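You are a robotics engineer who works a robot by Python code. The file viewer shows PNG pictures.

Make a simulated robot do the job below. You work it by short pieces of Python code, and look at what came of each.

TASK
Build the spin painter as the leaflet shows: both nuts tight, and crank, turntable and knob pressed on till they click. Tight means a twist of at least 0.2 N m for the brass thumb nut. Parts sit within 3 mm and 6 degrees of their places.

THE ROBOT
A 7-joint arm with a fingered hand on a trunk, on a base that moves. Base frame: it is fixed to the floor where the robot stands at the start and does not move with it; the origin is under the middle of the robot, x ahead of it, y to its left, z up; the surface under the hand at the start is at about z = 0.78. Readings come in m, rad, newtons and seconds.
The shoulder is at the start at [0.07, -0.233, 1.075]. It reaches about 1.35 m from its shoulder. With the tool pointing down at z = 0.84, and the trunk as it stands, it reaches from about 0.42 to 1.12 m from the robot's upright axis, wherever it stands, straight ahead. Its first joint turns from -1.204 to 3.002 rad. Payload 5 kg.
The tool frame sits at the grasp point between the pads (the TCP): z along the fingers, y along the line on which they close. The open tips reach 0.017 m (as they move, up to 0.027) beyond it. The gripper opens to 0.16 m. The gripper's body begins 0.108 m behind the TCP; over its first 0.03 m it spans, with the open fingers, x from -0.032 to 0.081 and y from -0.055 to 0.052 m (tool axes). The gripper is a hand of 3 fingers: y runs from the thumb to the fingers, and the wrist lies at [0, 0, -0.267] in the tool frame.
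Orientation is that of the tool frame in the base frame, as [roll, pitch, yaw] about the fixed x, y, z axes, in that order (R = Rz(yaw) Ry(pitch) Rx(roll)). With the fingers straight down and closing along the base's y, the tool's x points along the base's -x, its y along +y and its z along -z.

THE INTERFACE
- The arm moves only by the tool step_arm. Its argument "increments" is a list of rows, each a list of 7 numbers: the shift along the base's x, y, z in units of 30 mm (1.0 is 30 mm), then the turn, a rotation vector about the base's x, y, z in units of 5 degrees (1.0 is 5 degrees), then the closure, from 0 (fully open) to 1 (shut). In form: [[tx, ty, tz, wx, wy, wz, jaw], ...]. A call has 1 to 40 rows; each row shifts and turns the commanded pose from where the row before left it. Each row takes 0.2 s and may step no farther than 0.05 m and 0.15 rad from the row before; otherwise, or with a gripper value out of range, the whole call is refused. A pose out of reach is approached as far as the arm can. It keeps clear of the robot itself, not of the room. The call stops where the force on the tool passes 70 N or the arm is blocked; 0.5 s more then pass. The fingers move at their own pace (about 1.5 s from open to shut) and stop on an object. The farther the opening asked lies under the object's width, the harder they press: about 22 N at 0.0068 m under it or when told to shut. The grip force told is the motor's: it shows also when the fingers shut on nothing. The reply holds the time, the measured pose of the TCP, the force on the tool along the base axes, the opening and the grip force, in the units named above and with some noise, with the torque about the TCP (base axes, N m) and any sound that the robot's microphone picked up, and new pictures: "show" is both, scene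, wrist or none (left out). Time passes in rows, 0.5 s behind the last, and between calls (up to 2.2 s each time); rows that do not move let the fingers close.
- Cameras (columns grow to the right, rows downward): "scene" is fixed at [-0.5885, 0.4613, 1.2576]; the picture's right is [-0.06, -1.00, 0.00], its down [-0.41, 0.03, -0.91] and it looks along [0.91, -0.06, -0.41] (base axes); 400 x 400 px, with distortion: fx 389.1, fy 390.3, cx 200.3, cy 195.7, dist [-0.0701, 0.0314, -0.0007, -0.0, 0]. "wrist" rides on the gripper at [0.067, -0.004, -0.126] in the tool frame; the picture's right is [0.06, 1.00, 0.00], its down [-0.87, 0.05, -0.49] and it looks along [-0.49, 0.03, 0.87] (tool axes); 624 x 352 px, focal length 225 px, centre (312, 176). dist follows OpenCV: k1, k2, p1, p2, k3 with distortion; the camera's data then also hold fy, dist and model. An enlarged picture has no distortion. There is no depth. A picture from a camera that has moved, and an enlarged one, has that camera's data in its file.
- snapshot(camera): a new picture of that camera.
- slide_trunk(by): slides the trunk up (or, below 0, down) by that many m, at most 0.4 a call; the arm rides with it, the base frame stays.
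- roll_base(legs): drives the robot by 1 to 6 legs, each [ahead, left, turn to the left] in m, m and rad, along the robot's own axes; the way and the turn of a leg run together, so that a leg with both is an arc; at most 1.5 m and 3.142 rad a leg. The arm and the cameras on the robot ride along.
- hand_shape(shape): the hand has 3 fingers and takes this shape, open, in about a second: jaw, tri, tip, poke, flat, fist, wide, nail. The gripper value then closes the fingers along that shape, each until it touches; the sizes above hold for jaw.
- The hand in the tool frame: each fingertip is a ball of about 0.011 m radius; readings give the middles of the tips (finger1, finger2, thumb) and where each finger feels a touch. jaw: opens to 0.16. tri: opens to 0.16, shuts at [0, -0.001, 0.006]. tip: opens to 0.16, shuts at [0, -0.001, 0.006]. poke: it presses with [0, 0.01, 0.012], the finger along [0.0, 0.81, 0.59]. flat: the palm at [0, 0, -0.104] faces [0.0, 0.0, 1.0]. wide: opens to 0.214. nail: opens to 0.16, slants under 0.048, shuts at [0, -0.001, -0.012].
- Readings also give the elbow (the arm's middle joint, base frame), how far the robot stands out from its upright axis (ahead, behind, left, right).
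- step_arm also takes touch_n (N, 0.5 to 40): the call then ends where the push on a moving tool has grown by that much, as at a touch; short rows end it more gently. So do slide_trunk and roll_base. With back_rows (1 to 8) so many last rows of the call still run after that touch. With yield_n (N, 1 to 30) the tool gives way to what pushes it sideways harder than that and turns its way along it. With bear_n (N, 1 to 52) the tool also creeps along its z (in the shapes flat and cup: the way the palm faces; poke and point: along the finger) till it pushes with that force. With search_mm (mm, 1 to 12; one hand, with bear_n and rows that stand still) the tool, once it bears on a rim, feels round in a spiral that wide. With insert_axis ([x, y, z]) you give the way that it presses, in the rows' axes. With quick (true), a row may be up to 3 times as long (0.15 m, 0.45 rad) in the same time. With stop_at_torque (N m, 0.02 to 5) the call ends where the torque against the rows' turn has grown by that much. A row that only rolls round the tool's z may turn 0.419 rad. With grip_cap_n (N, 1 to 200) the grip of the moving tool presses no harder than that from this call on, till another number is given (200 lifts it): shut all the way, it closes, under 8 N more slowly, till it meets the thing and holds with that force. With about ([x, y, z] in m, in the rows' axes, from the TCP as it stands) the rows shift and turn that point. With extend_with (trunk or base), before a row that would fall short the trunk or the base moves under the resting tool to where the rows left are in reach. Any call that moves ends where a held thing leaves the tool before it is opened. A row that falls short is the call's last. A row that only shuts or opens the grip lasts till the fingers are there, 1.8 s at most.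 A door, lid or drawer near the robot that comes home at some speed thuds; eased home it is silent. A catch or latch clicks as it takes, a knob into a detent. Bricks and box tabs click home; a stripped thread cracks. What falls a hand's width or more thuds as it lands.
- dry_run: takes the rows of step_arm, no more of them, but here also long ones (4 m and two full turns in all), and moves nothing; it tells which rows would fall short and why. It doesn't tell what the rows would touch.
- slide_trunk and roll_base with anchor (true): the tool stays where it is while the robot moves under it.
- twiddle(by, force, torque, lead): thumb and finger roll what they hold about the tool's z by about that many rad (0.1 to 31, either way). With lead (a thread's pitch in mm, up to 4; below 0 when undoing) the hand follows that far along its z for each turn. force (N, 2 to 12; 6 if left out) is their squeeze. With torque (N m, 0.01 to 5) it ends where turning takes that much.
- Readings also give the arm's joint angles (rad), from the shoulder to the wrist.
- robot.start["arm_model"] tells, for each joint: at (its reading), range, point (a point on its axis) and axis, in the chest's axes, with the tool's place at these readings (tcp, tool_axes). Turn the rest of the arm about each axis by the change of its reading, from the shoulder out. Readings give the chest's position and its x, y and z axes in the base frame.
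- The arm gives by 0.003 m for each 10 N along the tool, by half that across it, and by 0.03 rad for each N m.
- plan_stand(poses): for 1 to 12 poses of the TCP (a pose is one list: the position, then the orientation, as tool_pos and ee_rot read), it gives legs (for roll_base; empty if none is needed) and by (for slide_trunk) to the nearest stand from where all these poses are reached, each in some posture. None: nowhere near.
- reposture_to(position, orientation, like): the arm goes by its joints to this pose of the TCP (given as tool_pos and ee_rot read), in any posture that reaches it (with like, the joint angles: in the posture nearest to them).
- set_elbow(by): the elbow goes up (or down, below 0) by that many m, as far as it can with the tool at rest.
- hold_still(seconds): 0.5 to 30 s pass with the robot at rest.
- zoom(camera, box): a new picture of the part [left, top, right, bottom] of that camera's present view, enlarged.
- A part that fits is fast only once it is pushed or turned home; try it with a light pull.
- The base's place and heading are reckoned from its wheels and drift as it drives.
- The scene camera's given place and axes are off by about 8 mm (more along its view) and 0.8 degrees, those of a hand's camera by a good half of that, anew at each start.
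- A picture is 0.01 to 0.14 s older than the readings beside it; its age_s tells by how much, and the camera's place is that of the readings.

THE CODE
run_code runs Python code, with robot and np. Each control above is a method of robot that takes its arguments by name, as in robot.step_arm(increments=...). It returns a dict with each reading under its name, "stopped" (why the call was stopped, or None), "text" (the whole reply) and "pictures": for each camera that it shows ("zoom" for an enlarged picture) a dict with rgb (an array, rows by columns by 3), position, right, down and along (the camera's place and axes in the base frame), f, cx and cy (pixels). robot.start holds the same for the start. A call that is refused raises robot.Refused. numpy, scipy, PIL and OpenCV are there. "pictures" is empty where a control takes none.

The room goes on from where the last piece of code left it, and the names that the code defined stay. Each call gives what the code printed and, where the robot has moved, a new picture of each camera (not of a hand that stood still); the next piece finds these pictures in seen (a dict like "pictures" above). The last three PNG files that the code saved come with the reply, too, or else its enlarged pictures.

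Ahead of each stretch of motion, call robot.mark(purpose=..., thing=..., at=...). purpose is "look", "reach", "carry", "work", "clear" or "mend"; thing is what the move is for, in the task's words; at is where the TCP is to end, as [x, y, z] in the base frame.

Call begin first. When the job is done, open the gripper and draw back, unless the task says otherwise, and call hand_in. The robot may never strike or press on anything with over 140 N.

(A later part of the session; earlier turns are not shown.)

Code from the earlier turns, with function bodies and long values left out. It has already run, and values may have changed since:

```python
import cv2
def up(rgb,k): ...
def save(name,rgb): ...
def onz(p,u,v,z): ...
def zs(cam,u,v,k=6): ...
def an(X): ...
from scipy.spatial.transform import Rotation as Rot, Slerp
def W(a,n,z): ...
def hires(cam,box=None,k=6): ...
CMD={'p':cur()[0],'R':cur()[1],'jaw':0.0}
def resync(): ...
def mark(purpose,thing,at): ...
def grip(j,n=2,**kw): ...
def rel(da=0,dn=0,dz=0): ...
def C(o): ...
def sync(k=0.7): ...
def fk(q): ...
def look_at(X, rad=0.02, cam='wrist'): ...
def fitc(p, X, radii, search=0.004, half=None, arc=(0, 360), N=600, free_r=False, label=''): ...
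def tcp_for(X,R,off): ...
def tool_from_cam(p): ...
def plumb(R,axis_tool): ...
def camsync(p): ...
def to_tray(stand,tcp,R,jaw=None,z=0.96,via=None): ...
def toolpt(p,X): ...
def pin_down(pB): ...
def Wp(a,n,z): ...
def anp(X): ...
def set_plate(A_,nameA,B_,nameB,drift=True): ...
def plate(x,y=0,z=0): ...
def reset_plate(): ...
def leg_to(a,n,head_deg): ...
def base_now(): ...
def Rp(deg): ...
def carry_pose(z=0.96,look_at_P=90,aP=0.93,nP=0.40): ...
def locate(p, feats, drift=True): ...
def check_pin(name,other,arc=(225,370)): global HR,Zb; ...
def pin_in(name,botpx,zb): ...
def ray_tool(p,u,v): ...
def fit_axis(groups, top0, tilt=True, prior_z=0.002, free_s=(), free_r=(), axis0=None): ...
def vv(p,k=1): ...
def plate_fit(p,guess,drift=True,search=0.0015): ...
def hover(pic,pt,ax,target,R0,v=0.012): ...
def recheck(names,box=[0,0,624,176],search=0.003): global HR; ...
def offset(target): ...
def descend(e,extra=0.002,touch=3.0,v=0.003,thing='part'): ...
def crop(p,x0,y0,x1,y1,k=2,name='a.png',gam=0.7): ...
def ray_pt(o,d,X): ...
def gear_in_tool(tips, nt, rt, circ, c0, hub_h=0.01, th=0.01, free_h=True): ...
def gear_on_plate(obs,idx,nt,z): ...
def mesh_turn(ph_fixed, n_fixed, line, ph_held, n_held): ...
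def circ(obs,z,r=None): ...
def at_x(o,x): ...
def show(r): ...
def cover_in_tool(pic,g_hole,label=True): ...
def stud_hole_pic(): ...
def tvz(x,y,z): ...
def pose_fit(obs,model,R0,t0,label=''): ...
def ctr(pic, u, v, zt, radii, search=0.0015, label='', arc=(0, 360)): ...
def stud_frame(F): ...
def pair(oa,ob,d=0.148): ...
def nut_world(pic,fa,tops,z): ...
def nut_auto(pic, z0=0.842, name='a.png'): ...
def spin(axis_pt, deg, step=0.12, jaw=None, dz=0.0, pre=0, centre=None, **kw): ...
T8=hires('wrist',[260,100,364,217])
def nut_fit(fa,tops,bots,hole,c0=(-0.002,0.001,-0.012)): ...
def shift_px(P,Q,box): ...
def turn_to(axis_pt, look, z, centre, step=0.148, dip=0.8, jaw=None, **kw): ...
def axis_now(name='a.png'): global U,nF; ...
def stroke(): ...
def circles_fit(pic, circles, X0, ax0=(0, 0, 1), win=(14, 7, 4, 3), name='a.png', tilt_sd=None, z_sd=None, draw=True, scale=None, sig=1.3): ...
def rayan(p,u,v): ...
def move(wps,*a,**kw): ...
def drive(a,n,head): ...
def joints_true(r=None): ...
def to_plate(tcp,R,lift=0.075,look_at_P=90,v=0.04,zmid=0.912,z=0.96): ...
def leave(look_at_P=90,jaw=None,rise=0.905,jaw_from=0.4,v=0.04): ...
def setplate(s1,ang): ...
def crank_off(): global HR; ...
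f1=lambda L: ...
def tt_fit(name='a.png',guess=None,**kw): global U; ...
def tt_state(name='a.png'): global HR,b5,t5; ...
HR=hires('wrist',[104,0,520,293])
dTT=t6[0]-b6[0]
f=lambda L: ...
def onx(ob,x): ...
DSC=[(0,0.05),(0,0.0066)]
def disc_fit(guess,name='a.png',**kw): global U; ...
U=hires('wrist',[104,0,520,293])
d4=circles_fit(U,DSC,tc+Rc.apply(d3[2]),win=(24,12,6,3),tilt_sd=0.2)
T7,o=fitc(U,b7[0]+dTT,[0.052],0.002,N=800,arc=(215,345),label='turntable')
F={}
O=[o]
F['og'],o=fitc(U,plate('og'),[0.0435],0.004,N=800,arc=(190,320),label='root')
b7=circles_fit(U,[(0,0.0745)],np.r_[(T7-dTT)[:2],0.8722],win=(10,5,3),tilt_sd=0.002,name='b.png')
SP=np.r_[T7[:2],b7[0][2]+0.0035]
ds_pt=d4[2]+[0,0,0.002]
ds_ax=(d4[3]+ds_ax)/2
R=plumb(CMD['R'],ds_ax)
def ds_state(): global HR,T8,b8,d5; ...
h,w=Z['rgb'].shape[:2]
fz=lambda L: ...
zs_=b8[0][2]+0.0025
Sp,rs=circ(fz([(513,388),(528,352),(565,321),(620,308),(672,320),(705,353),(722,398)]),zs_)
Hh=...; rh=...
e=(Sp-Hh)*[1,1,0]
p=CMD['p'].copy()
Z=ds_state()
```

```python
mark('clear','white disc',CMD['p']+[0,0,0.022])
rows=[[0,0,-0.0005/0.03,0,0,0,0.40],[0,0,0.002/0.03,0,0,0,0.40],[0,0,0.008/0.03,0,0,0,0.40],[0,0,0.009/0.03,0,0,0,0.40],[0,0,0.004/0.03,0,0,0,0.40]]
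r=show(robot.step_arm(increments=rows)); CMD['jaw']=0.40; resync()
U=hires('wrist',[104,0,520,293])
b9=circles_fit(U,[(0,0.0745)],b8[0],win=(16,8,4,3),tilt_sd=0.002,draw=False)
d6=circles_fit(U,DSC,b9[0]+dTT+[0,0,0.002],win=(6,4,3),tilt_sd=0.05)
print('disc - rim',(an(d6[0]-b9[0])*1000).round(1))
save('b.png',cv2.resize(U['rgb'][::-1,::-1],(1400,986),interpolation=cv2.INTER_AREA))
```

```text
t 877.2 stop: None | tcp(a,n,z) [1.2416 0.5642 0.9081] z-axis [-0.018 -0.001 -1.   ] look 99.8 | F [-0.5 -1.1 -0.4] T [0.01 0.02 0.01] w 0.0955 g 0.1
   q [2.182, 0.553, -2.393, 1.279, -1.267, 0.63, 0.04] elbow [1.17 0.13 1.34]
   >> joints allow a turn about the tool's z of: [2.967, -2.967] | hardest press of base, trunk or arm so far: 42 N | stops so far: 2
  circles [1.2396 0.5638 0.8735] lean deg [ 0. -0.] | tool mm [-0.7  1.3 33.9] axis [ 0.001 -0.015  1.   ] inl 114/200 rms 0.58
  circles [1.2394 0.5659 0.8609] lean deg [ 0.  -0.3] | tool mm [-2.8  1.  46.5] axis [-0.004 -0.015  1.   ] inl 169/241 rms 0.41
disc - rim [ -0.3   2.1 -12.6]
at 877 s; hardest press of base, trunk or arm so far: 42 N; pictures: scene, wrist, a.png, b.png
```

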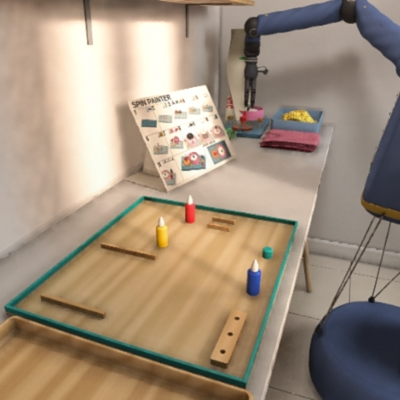

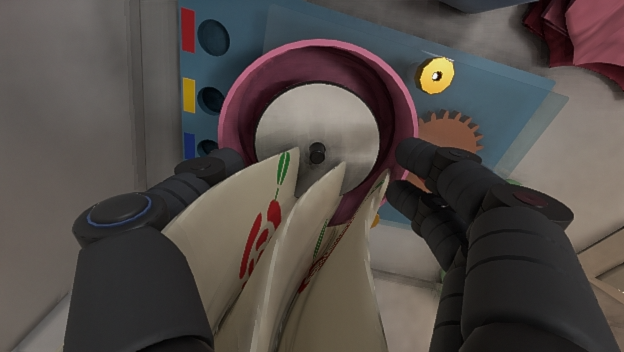

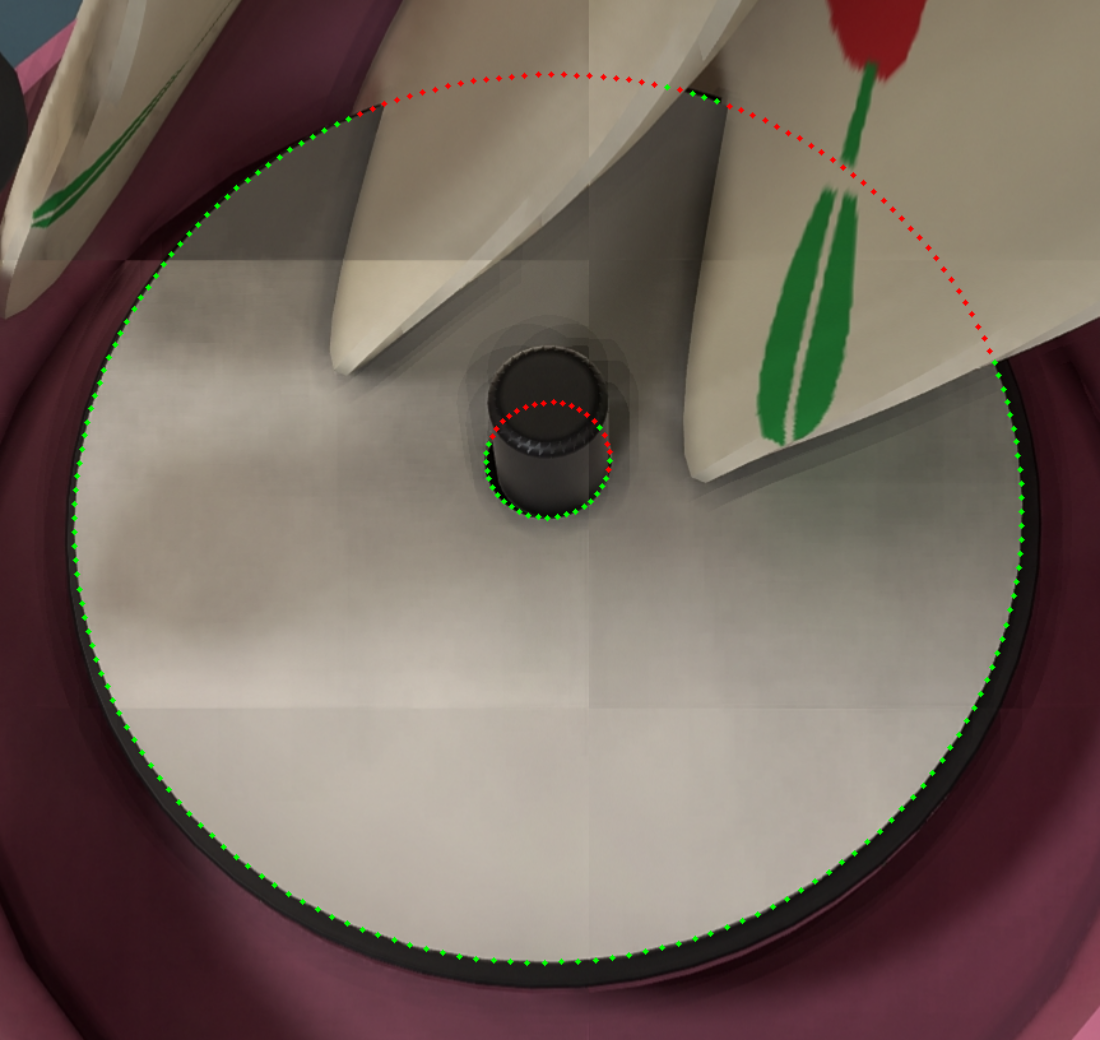

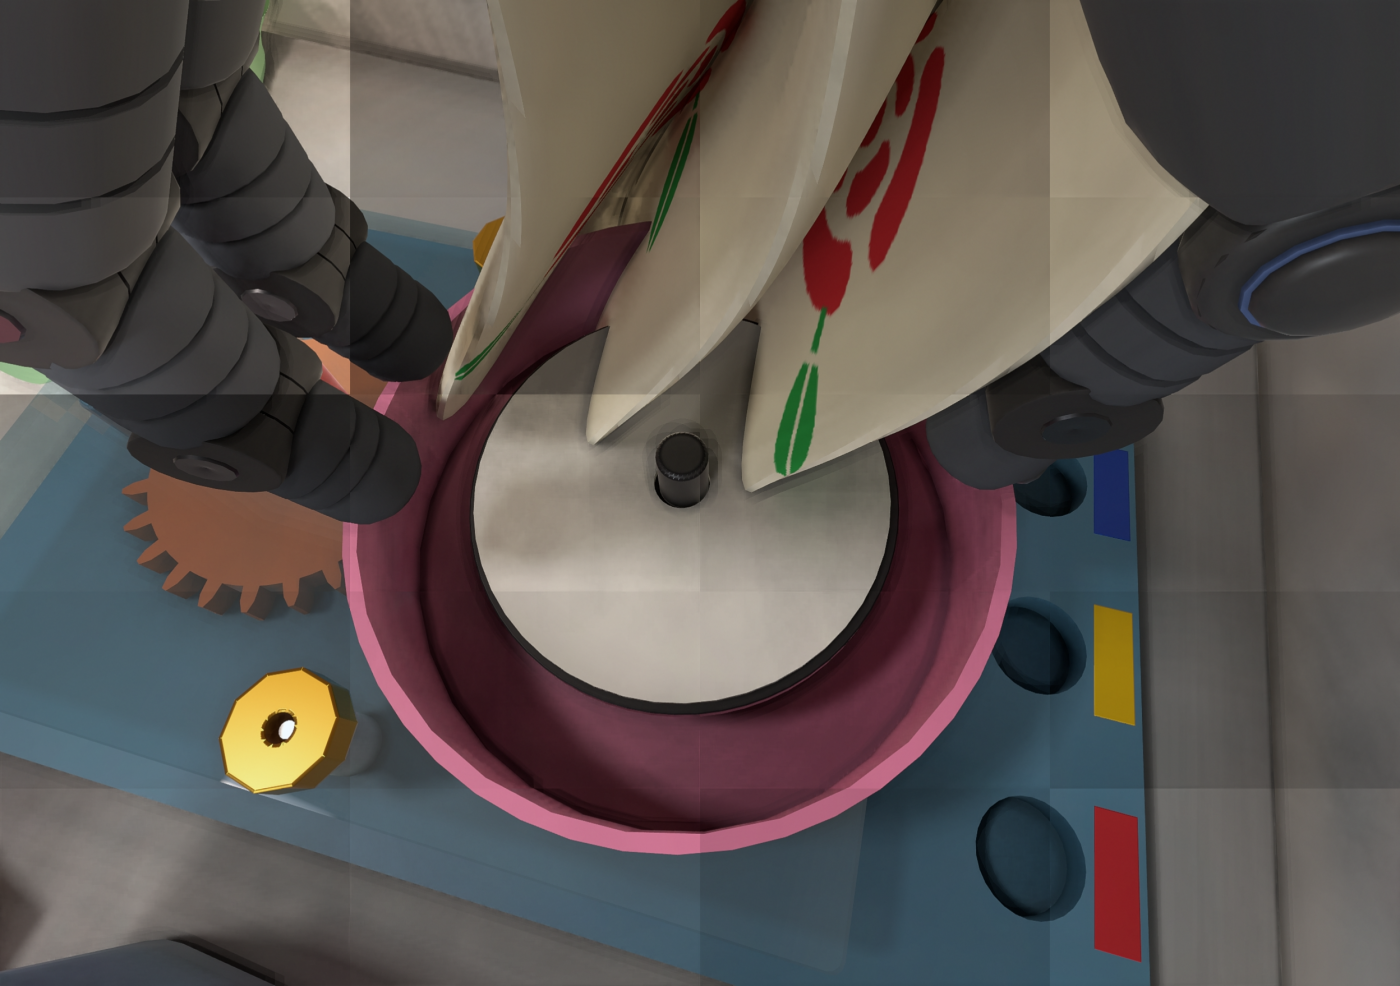

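```python
F={}
for k in ('red','yel','blue'): F[k],o=fitc(U,plate(k),[0.0138],0.004,N=400,label=k)
F['og'],o=fitc(U,plate('og'),[0.0435],0.004,N=800,arc=(190,320),label='root')
locate(U,F)
Sp,o=fitc(U,b9[0]+dTT+[0,0,0.017],[0.006],0.002,N=600,label='spindle'); save('b.png',o)
dSP=Sp-b9[0]; dSPred=Sp-F['red']; print('spindle - rim',an(dSP)*1000,'spindle - red',an(dSPred)*1000); U_ds=U
r=leave(look_at_P=70,jaw=0.74,rise=0.908,jaw_from=0.2)
KB=np.array([0.0138,0.2974])
mark('reach','teal knob',Wp(*KB,0.808))
drive(0.30,-0.19,105)
R=Rp(97); tg=Wp(KB[0],KB[1],0.85)
r=move([(np.r_[(CMD['p']*0.2+tg*0.8)[:2],0.90],R),(tg,R)],blend=0.06,extra=1)
U=hires('wrist',[208,59,416,235]); save('a.png',U['rgb'][::-1,::-1])
S=hires('scene',[235,210,301,276]); save('c.png',up(S['rgb'],3))
```

```text
fit red [1.345  0.5098 0.7996] off mm [-0.7 -0.6] score 0.94 r x1.000
  fit yel [1.3459 0.5648 0.7996] off mm [-0.7 -0.6] score 0.59 r x1.000
  fit blue [1.3468 0.6199 0.7996] off mm [-0.6 -0.5] score 0.49 r x1.000
  fit root [1.1069 0.5676 0.8101] off mm [-2.1 -1.4] score 0.44 r x1.000
  plate s1 [1.1079 0.5673 0.8013] angle -0.71 res mm [0.34 0.02 0.36 0.16]
  fit spindle [1.2398 0.5656 0.876 ] off mm [-0.3 -0.3] score 0.81 r x1.000
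spindle - rim [0.1996 1.7981 2.4862] spindle - red [-105.1487   55.8271   76.376 ]
t 880.1 stop: None | tcp(a,n,z) [0.9035 0.3373 0.96  ] z-axis [ 0.002 -0.001 -1.   ] look 65.3 | F [-0.6  0.4  0.3] T [-0.04  0.01  0.02] w 0.0424 g 0.0
   q [2.424, 0.681, -2.072, 2.238, -1.237, 0.546, 1.52] elbow [1.18 0.01 1.41]
   >> joints allow a turn about the tool's z of: [1.396, -4.538] | hardest press of base, trunk or arm so far: 42 N | stops so far: 2
   err mm [-0.9  0.4  0. ] deg 0.15
t 882.4 stop: None | tcp(a,n,z) [0.358  0.405  0.9598] z-axis [ 0.002 -0.001 -1.   ] look 98.4 | F [-0.4 -1.2 -0.4] T [0.03 0.03 0.  ] w 0.0423 g 0.1
   q [2.424, 0.681, -2.072, 2.236, -1.237, 0.548, 1.517] elbow [0.77 0.28 1.41]
   >> hardest press of base, trunk or arm so far: 42 N | stops so far: 2
   base [ 0.2855 -0.1949] 100.3
t 885.6 stop: None | tcp(a,n,z) [0.0389 0.3144 0.8503] z-axis [ 0.001 -0.006 -1.   ] look 92.3 | F [ 0.   0.1 -0.2] T [-0.02 -0.02 -0.04] w 0.0423 g 0.2
   q [2.157, 0.093, -1.894, 2.049, -1.065, 0.401, 2.107] elbow [0.43 0.38 1.38]
   >> joints allow a turn about the tool's z of: [0.873, -5.236] | hardest press of base, trunk or arm so far: 42 N | stops so far: 2
   err mm [-1.  -0.4  0.3] deg 0.37
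at 886 s; hardest press of base, trunk or arm so far: 42 N; pictures: scene, wrist, b.png, a.png, c.png
```

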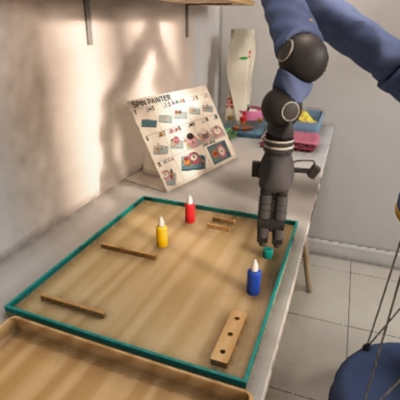

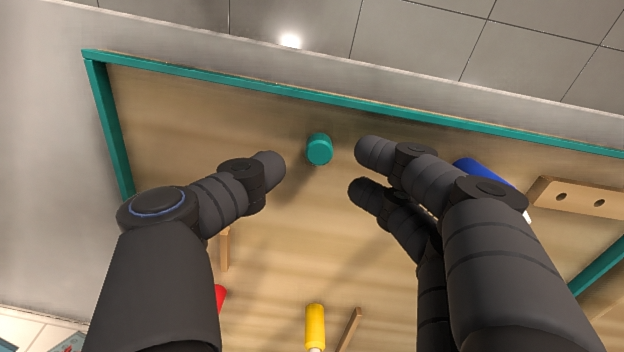

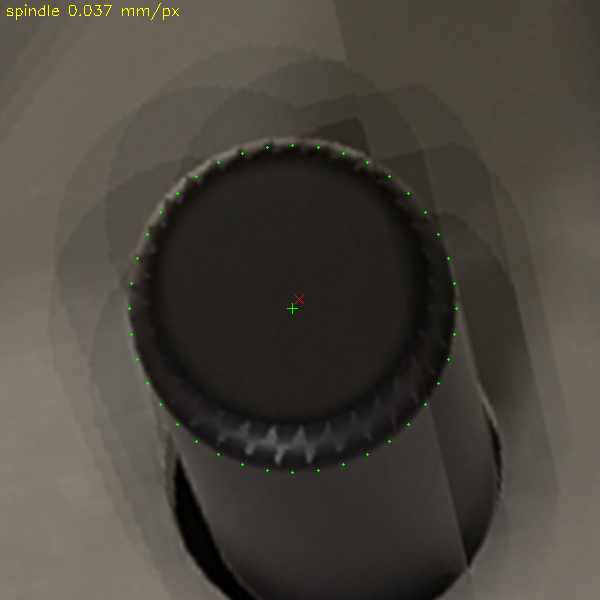

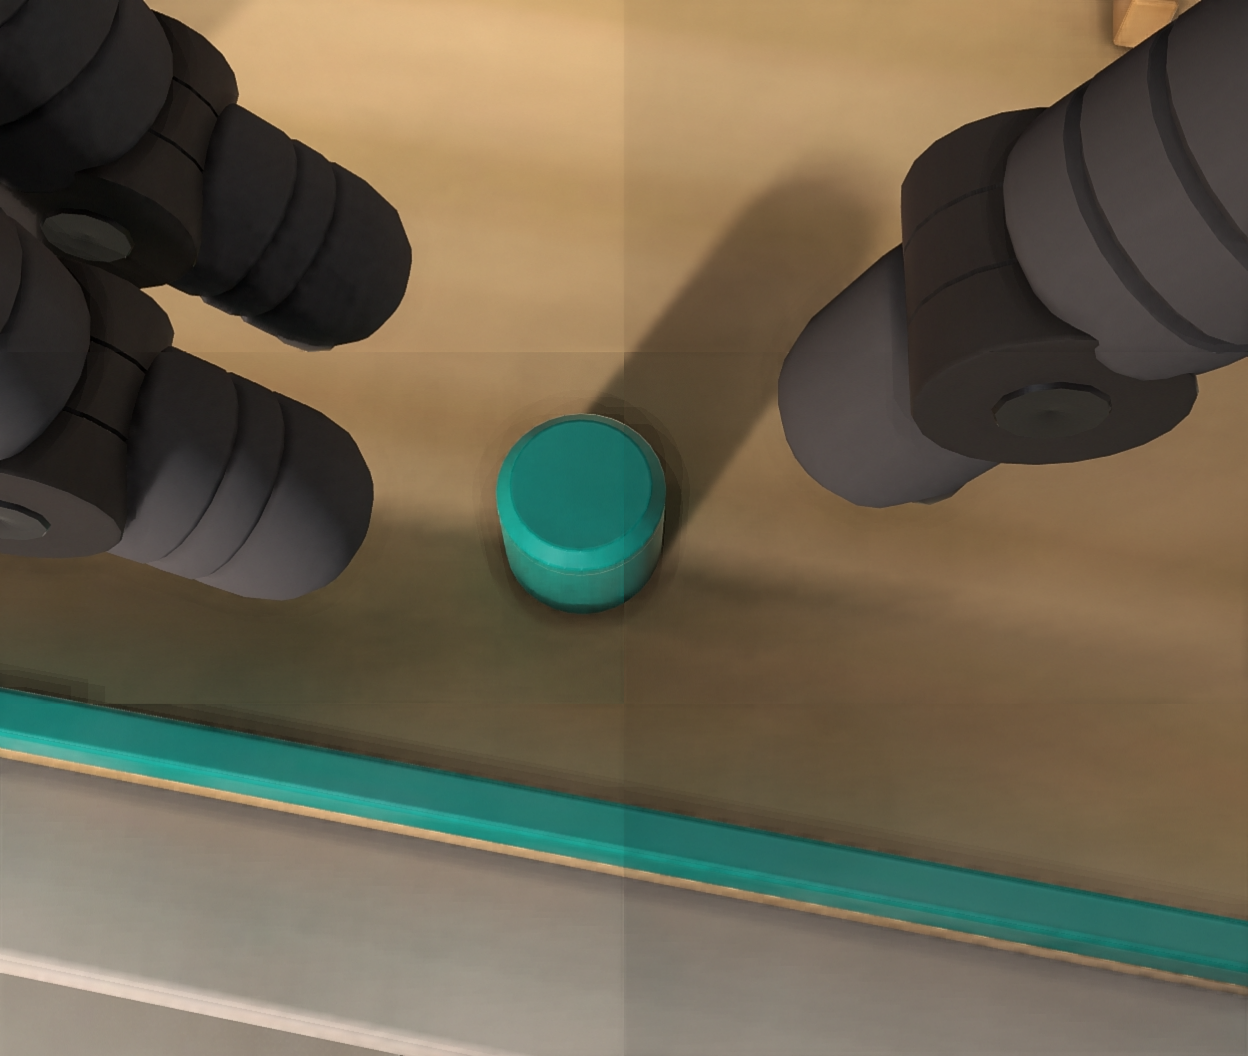

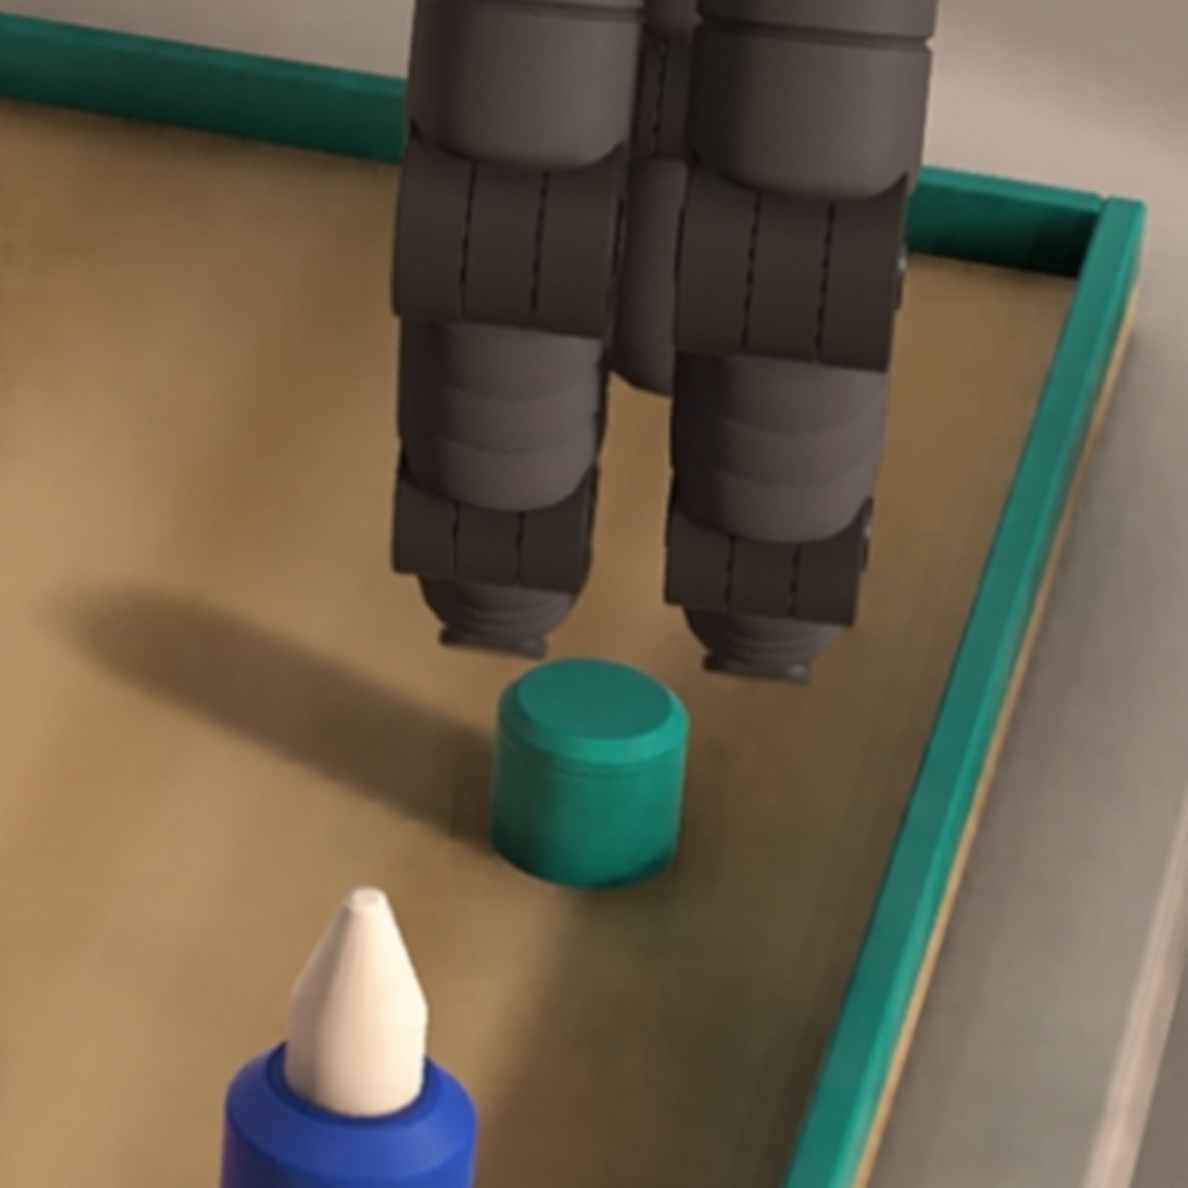

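```python
fk=vv(U); h,w=U['rgb'].shape[:2]; f=lambda L:[(U,w-1-u,h-1-v) for u,v in L]
K0=onz(*C(f([(581,484)])[0]),0.807); O=[]
K,o=fitc(U,K0,[0.0091],0.001,N=460,free_r=True,label='flat');O.append(o)
Kc,o=fitc(U,np.r_[K[:2],0.805],[0.011],0.001,N=460,free_r=True,arc=(0,180),label='shoulder');O.append(o)
Kb,o=fitc(U,np.r_[K[:2],0.788],[0.011],0.001,N=460,arc=(215,335),label='bottom');O.append(o)
save('a.png',np.hstack(O))
KNB=[(0.019,0.0091),(0.017,0.011)]
```

```text
fit flat [0.0369 0.3197 0.807 ] off mm [-0.1  0.1] score 0.69 r x1.055
  fit shoulder [0.037  0.3199 0.805 ] off mm [0.1 0.1] score 0.90 r x1.037
  fit bottom [0.037 0.319 0.788] off mm [ 0.1 -0.7] score 0.80 r x1.000
at 886 s; hardest press of base, trunk or arm so far: 42 N; pictures: a.png
```

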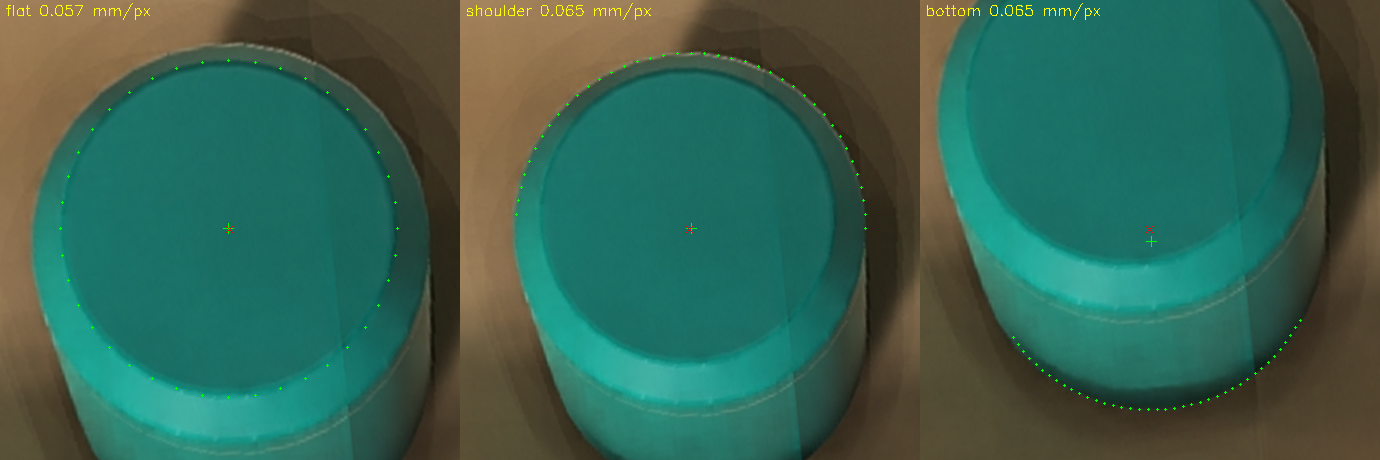

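```python
K=W(0.037,0.3194,0.788); KNB=[(0.0197,0.0095),(0.0178,0.0114)]
CMD['p'],CMD['R']=tool_from_cam(U)
R=Rp(97)*Rot.from_rotvec([np.radians(-1.8),0,0]); tg=tcp_for(K+[0,0,0.015],R,[0.0003,0.004,0.005]); tg[2]=0.8083
mark('reach','teal knob',tg)
r=move([(tg+[0,0,0.022],R),(tg,R)],v=0.012,blend=0.015,jaw=0.82,extra=1)
def knob_fit(guess,name='a.png',arc=None):
    global U
    U=hires('wrist',[260,117,364,217]); lk=np.degrees(np.arctan2(*an(tool_from_cam(U)[1].apply([-1,0,0]))[1::-1]))
    X,o1=fitc(U,guess+[0,0,0.0197],[0.0095],0.0025,N=600,label='flat'); Xb,o2=fitc(U,np.r_[X[:2],guess[2]],[0.0114],0.0015,N=600,arc=(lk+150,lk+240),label='bottom')
    save(name,np.hstack([o1,o2])); a_t,b_t=toolpt(U,X),toolpt(U,Xb); print('  tool top',(a_t*1000).round(1),'bottom',(b_t*1000).round(1)); return X,Xb,a_t,b_t
k0=knob_fit(K)
```

```text
t 887.1 stop: None | tcp(a,n,z) [0.0414 0.3203 0.8087] z-axis [-0.028  0.003 -1.   ] look 92.7 | F [-0.4  0.9 -0.3] T [ 0.01 -0.    0.  ] w 0.0279 g 0.0
   q [2.107, 0.096, -1.93, 2.066, -1.031, 0.311, 2.1] elbow [0.43 0.4  1.35]
   >> joints allow a turn about the tool's z of: [0.873, -5.236] | hardest press of base, trunk or arm so far: 42 N | stops so far: 2
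   err mm [0.3 0.4 0.4] deg 0.45
  fit flat [0.0384 0.3183 0.8077] off mm [ 1.4 -1.1] score 0.71 r x1.000
  fit bottom [0.0384 0.3183 0.788 ] off mm [-0.  0.] score 0.82 r x1.000
  tool top [0.7 4.2 0.1] bottom [ 0.8  3.7 19.8]
at 887 s; hardest press of base, trunk or arm so far: 42 N; pictures: scene, wrist, a.png
```

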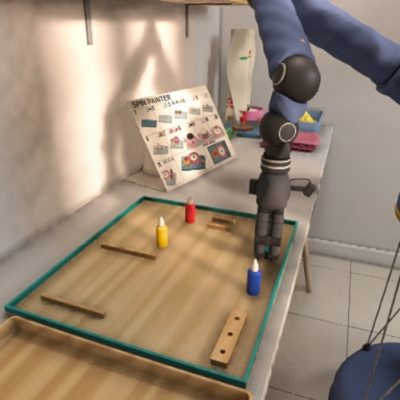

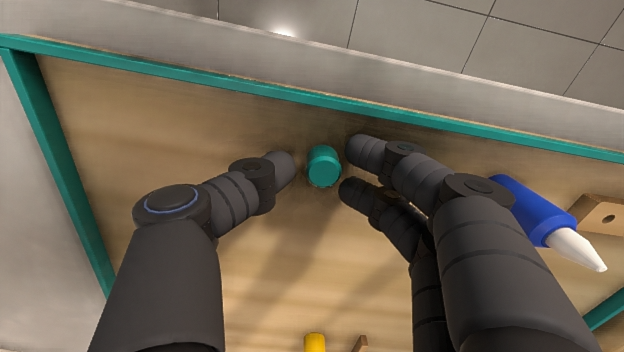

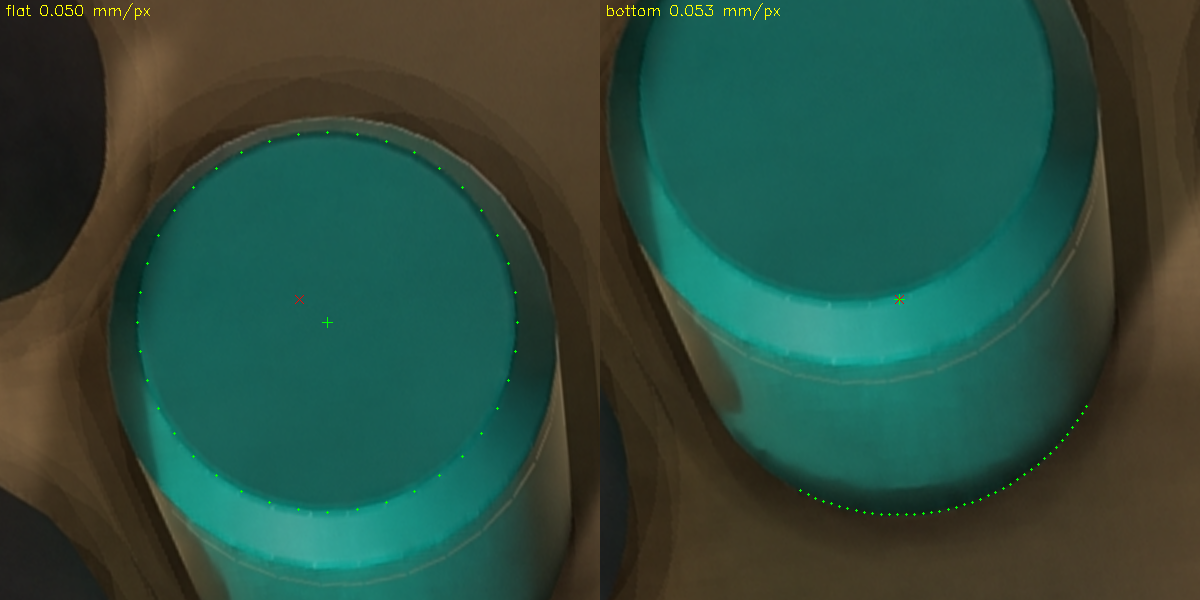

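```python
r=grip(1.0,4,grip_cap_n=12)
print([l for l in r['text'].split('\n') if l.startswith('fingertips')])
k1=knob_fit(k0[1],'b.png')
mark('carry','teal knob',plate('ptop',0,0.026))
sync(); r=move([(rel(0,0,0.02),None)],v=0.007,ease=False,check=False,extra=1)
tc,Rc=tool_from_cam(hires('wrist',[260,117,364,175]))
k2=knob_fit(tc+Rc.apply(k1[3]))
```

```text
t 888.9 stop: None | tcp(a,n,z) [0.0414 0.3203 0.8087] z-axis [-0.028  0.003 -1.   ] look 92.7 | F [-0.1 -0.  -0.1] T [-0.   -0.07  0.  ] w 0.012 g 11.6
   q [2.107, 0.096, -1.93, 2.068, -1.031, 0.311, 2.1] elbow [0.43 0.4  1.35]
   >> mean force: [0.03, 0.09, -0.02] | touch: [[0.0094, 0.01, 0.006], [-0.0105, 0.0126, 0.0032], [0.0, -0.0061, 0.0033]] | joints allow a turn about the tool's z of: [0.873, -5.236] | hardest press of base, trunk or arm so far: 42 N | stops so far: 2
['fingertips: [[0.0149, 0.0138, 0.0053], [-0.0147, 0.018, 0.0057], [-0.0009, -0.015, 0.004]]']
  fit flat [0.0354 0.3205 0.8077] off mm [-3.   2.2] score 0.59 r x1.000
  fit bottom [0.036  0.3192 0.788 ] off mm [ 0.6 -1.3] score 0.65 r x1.000
  tool top [-1.7  7.1  0.2] bottom [-0.4  6.  19.9]
t 889.9 stop: None | tcp(a,n,z) [0.0408 0.3195 0.8278] z-axis [-0.028  0.003 -1.   ] look 92.7 | F [-0.   0.5  1.1] T [-0.01 -0.02 -0.01] w 0.012 g 11.9
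   q [2.128, 0.105, -1.909, 2.066, -1.045, 0.34, 2.098] elbow [0.44 0.4  1.36]
   >> touch: [[0.0087, 0.0103, 0.0053], [-0.0099, 0.0116, 0.0044], [0.0, -0.0062, 0.0029]] | joints allow a turn about the tool's z of: [0.873, -5.236] | hardest press of base, trunk or arm so far: 42 N | stops so far: 2
   err mm [-0.5 -0.7 -0.8] deg 0.14
  fit flat [0.0353 0.3209 0.8268] off mm [-0.5  1.5] score 0.64 r x1.000
  fit bottom [0.0356 0.3194 0.8071] off mm [ 0.4 -1.5] score 0.68 r x1.000
  tool top [-1.9  7.   0.2] bottom [-0.4  6.1 19.9]
at 890 s; hardest press of base, trunk or arm so far: 42 N; pictures: scene, wrist, b.png, a.png
```

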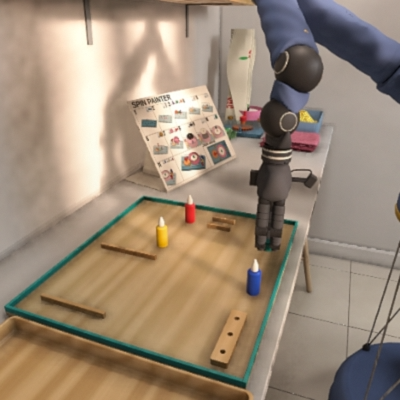

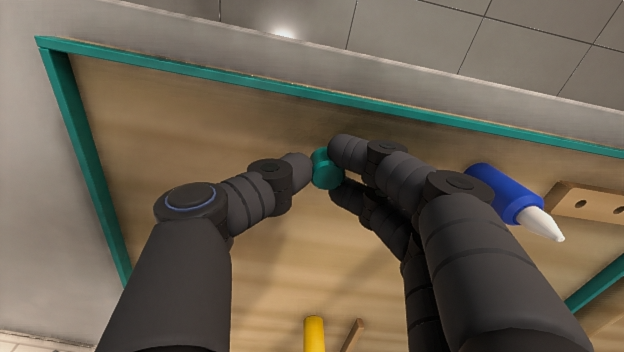

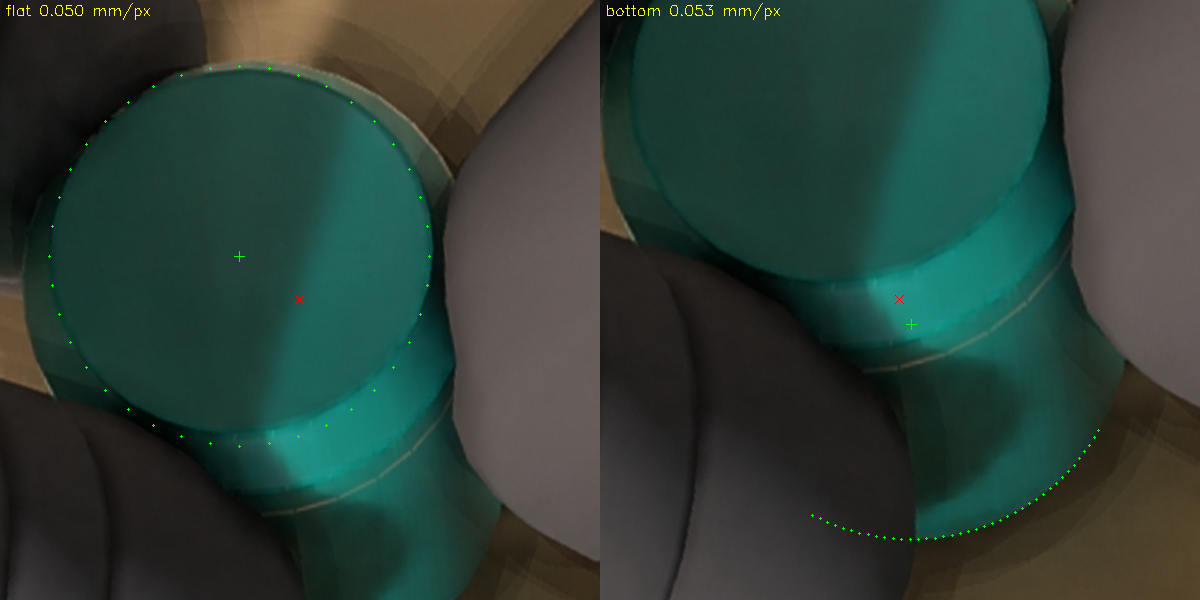

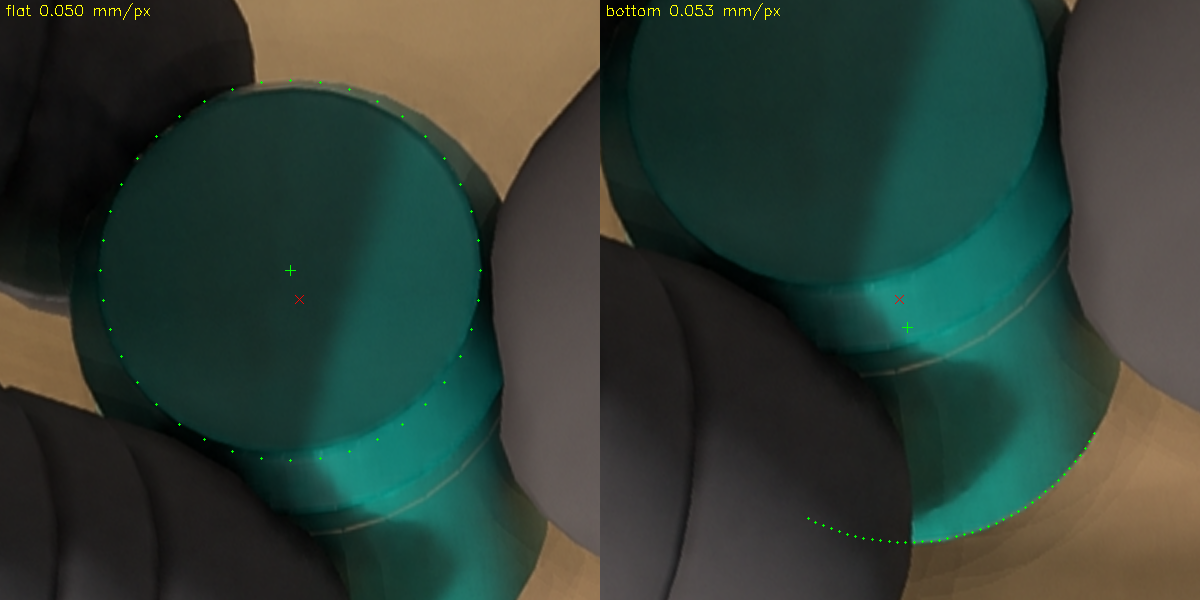

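```python
tc,Rc=tool_from_cam(U)
KNB=[(0.0197,0.0095),(0.0178,0.0114),(0.0,0.0114)]
ax0=(k2[0]-k2[1]); ax0/=np.linalg.norm(ax0)
kf=circles_fit(U,KNB,k2[1],ax0=ax0,win=(4,3,3,2),sig=0.9,name='b.png')
fm=crop(U,100,170,400,450,4,'a.png',gam=0.55)
save('c.png',up(zs('scene',268,235,6)['rgb'],2))
```

```text
circles [0.0358 0.3182 0.8088] lean deg [-1.   5.2] | tool mm [ 0.8  6.1 18.2] axis [ 0.096 -0.04   0.995] inl 117/201 rms 0.65
at 890 s; hardest press of base, trunk or arm so far: 42 N; pictures: b.png, a.png, c.png
```

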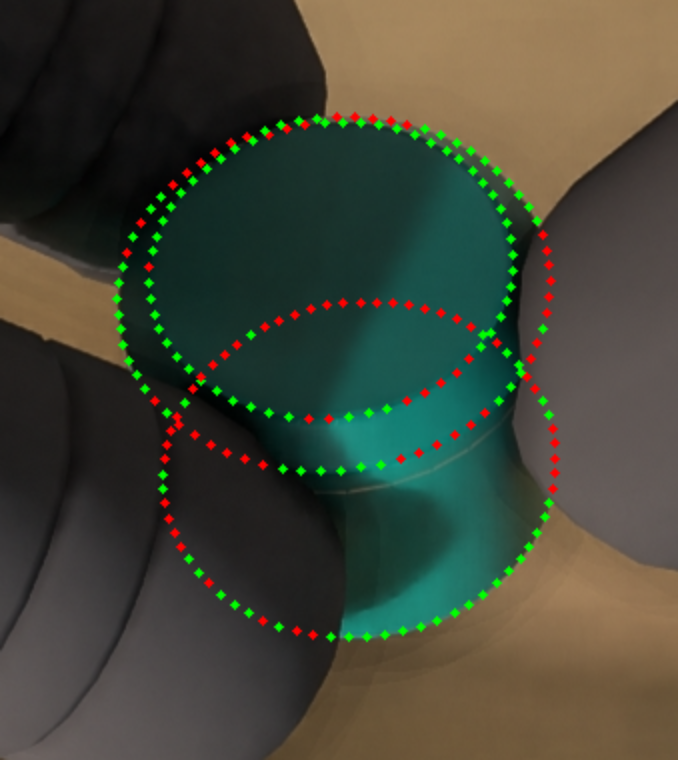

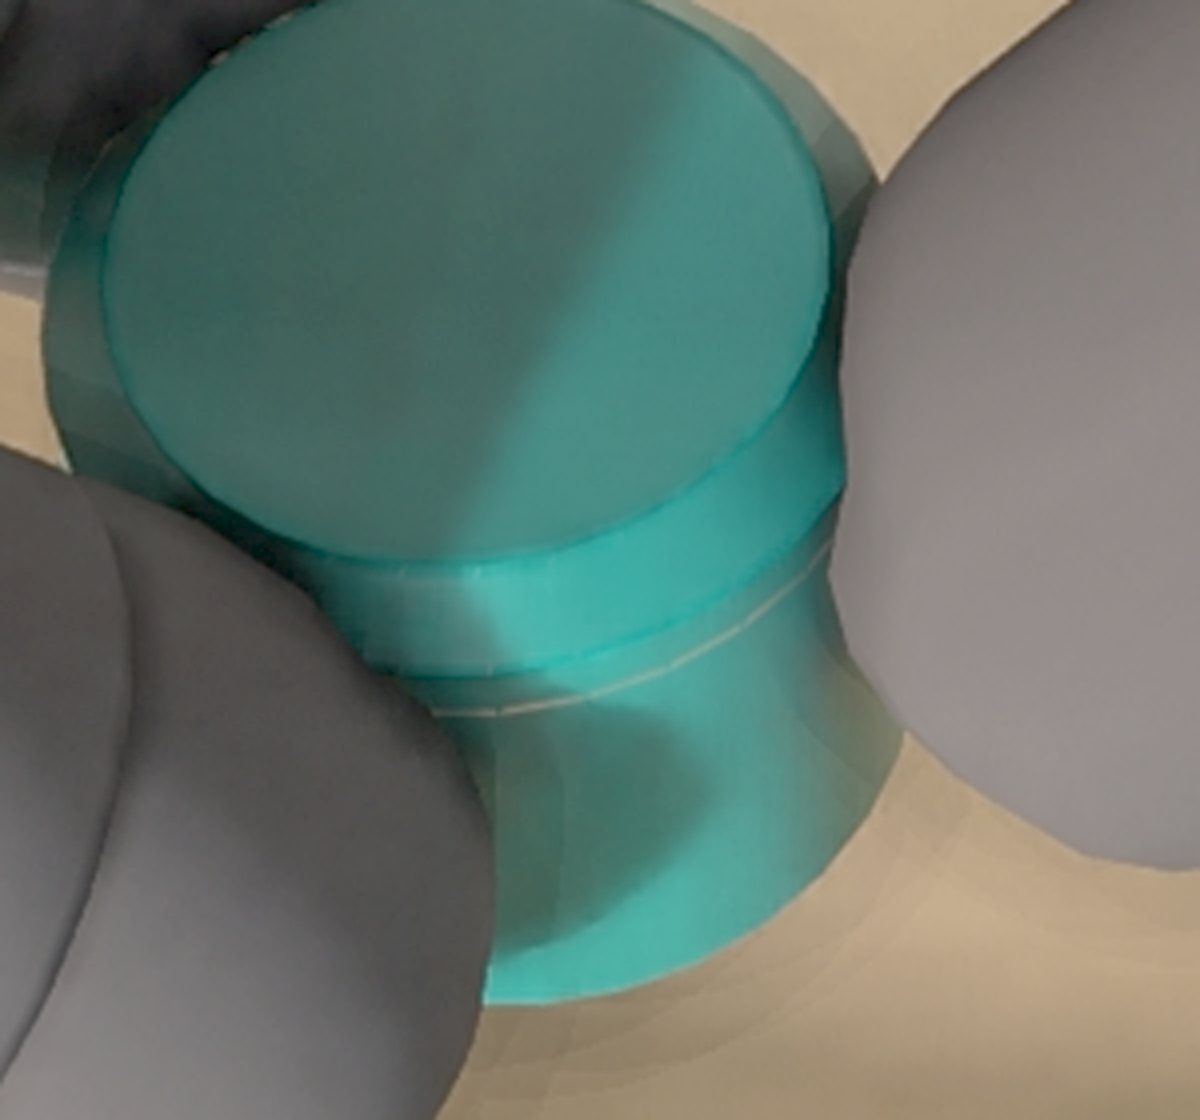

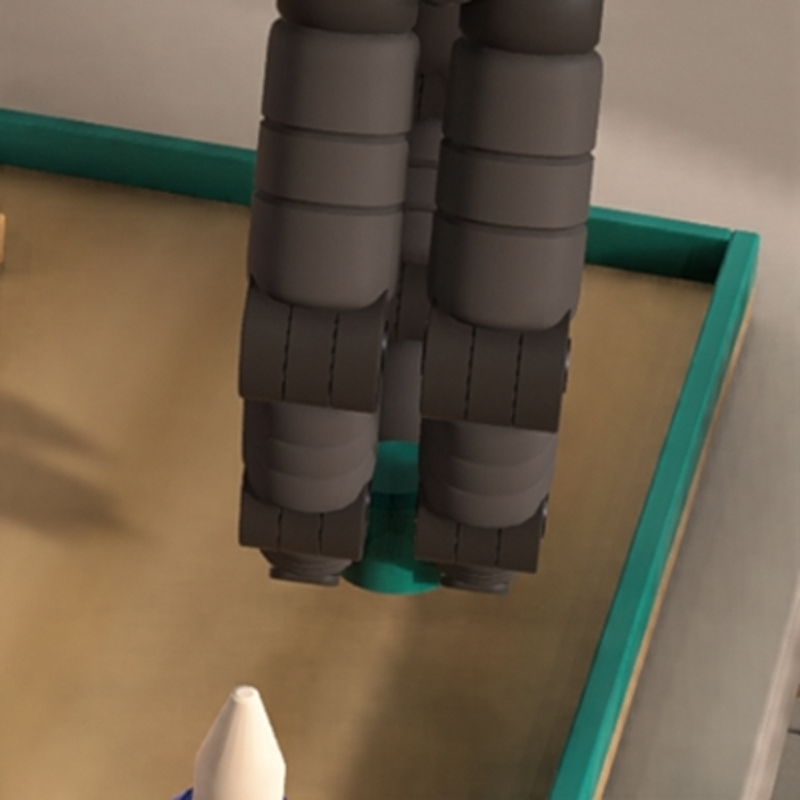

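```python
kn_pt=kf[2]; kn_ax=kf[3]
reset_plate(); R=plumb(Rp(104),kn_ax)
SPN=plate('red')+dSPred+[0,0,0.001]; SPN[2]=0.876
tg=tcp_for(SPN+[0,0,0.015],R,kn_pt); print(anp(tg))
r=to_plate(tg,R,lift=0.075,look_at_P=68,v=0.04,zmid=0.914)
def kn_state(name='a.png'):
    global HR,kf,bb,dd
    HR=hires('wrist',[104,0,520,293]); tc,Rc=tool_from_cam(HR); CMD['p'],CMD['R']=tc,Rc
    Uk=hires('wrist',[260,117,364,217])
    kf=circles_fit(Uk,KNB,tc+Rc.apply(kf[2]),ax0=Rc.apply(-kf[3]),win=(6,4,3,2),sig=0.9,name=name)
    return Uk
Uk=kn_state()
save('b.png',cv2.resize(HR['rgb'][::-1,::-1],(1400,986),interpolation=cv2.INTER_AREA))
RD,o=fitc(HR,plate('red'),[0.0138],0.008,N=400,label='red')
```

```text
[1.1962 0.6442 0.9089]
t 892.7 stop: None | tcp(a,n,z) [0.3628 0.4016 0.9612] z-axis [-0.006  0.003 -1.   ] look 95.8 | F [ 0.1  0.3 -0.1] T [ 0.    0.04 -0.01] w 0.0114 g 12.2
   q [2.426, 0.698, -2.063, 2.25, -1.241, 0.545, 1.562] elbow [0.77 0.28 1.41]
   >> touch: [[0.0089, 0.0097, 0.0053], [-0.0093, 0.012, 0.0042], [0.0005, -0.0061, 0.0023]] | joints allow a turn about the tool's z of: [1.396, -4.538] | hardest press of base, trunk or arm so far: 42 N | stops so far: 2
   err mm [-0.2 -0.9  1.2] deg 0.59
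t 895.0 stop: None | tcp(a,n,z) [0.8959 0.339  0.96  ] z-axis [-0.005  0.006 -1.   ] look 63.3 | F [ 0.6 -0.1  0.4] T [-0.    0.01  0.  ] w 0.0114 g 12.0
   q [2.426, 0.696, -2.063, 2.25, -1.243, 0.543, 1.564] elbow [1.18 0.02 1.41]
   >> touch: [[0.0091, 0.0098, 0.0043], [-0.0098, 0.0111, 0.0041], [0.0005, -0.006, 0.0031]] | hardest press of base, trunk or arm so far: 42 N | stops so far: 2
   base [ 0.5124 -0.1214] 67.9
t 898.8 stop: None | tcp(a,n,z) [1.2469 0.5661 0.9095] z-axis [-0.053  0.088 -0.995] look 99.2 | F [-0.5 -0.1 -0.2] T [-0.01 -0.    0.01] w 0.0115 g 12.0
   q [2.189, 0.649, -2.34, 1.326, -1.223, 0.581, 0.065] elbow [1.2  0.1  1.33]
   >> touch: [[0.0098, 0.01, 0.005], [-0.0104, 0.012, 0.0041], [0.0004, -0.0047, 0.0029]] | joints allow a turn about the tool's z of: [2.967, -3.142] | hardest press of base, trunk or arm so far: 42 N | stops so far: 2
   err mm [0.5 0.6 0.6] deg 0.08
   forearm end [1.169 0.597 1.26 ]
  circles [1.2404 0.567  0.8911] lean deg [ 0.6 -2.8] | tool mm [-0.1  6.1 18.2] axis [ 0.047 -0.035  0.998] inl 100/201 rms 0.65
  fit red [1.3429 0.5122 0.8   ] off mm [-1.8  2.8] score 0.92 r x1.000
at 899 s; hardest press of base, trunk or arm so far: 42 N; pictures: scene, wrist, a.png, b.png
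```

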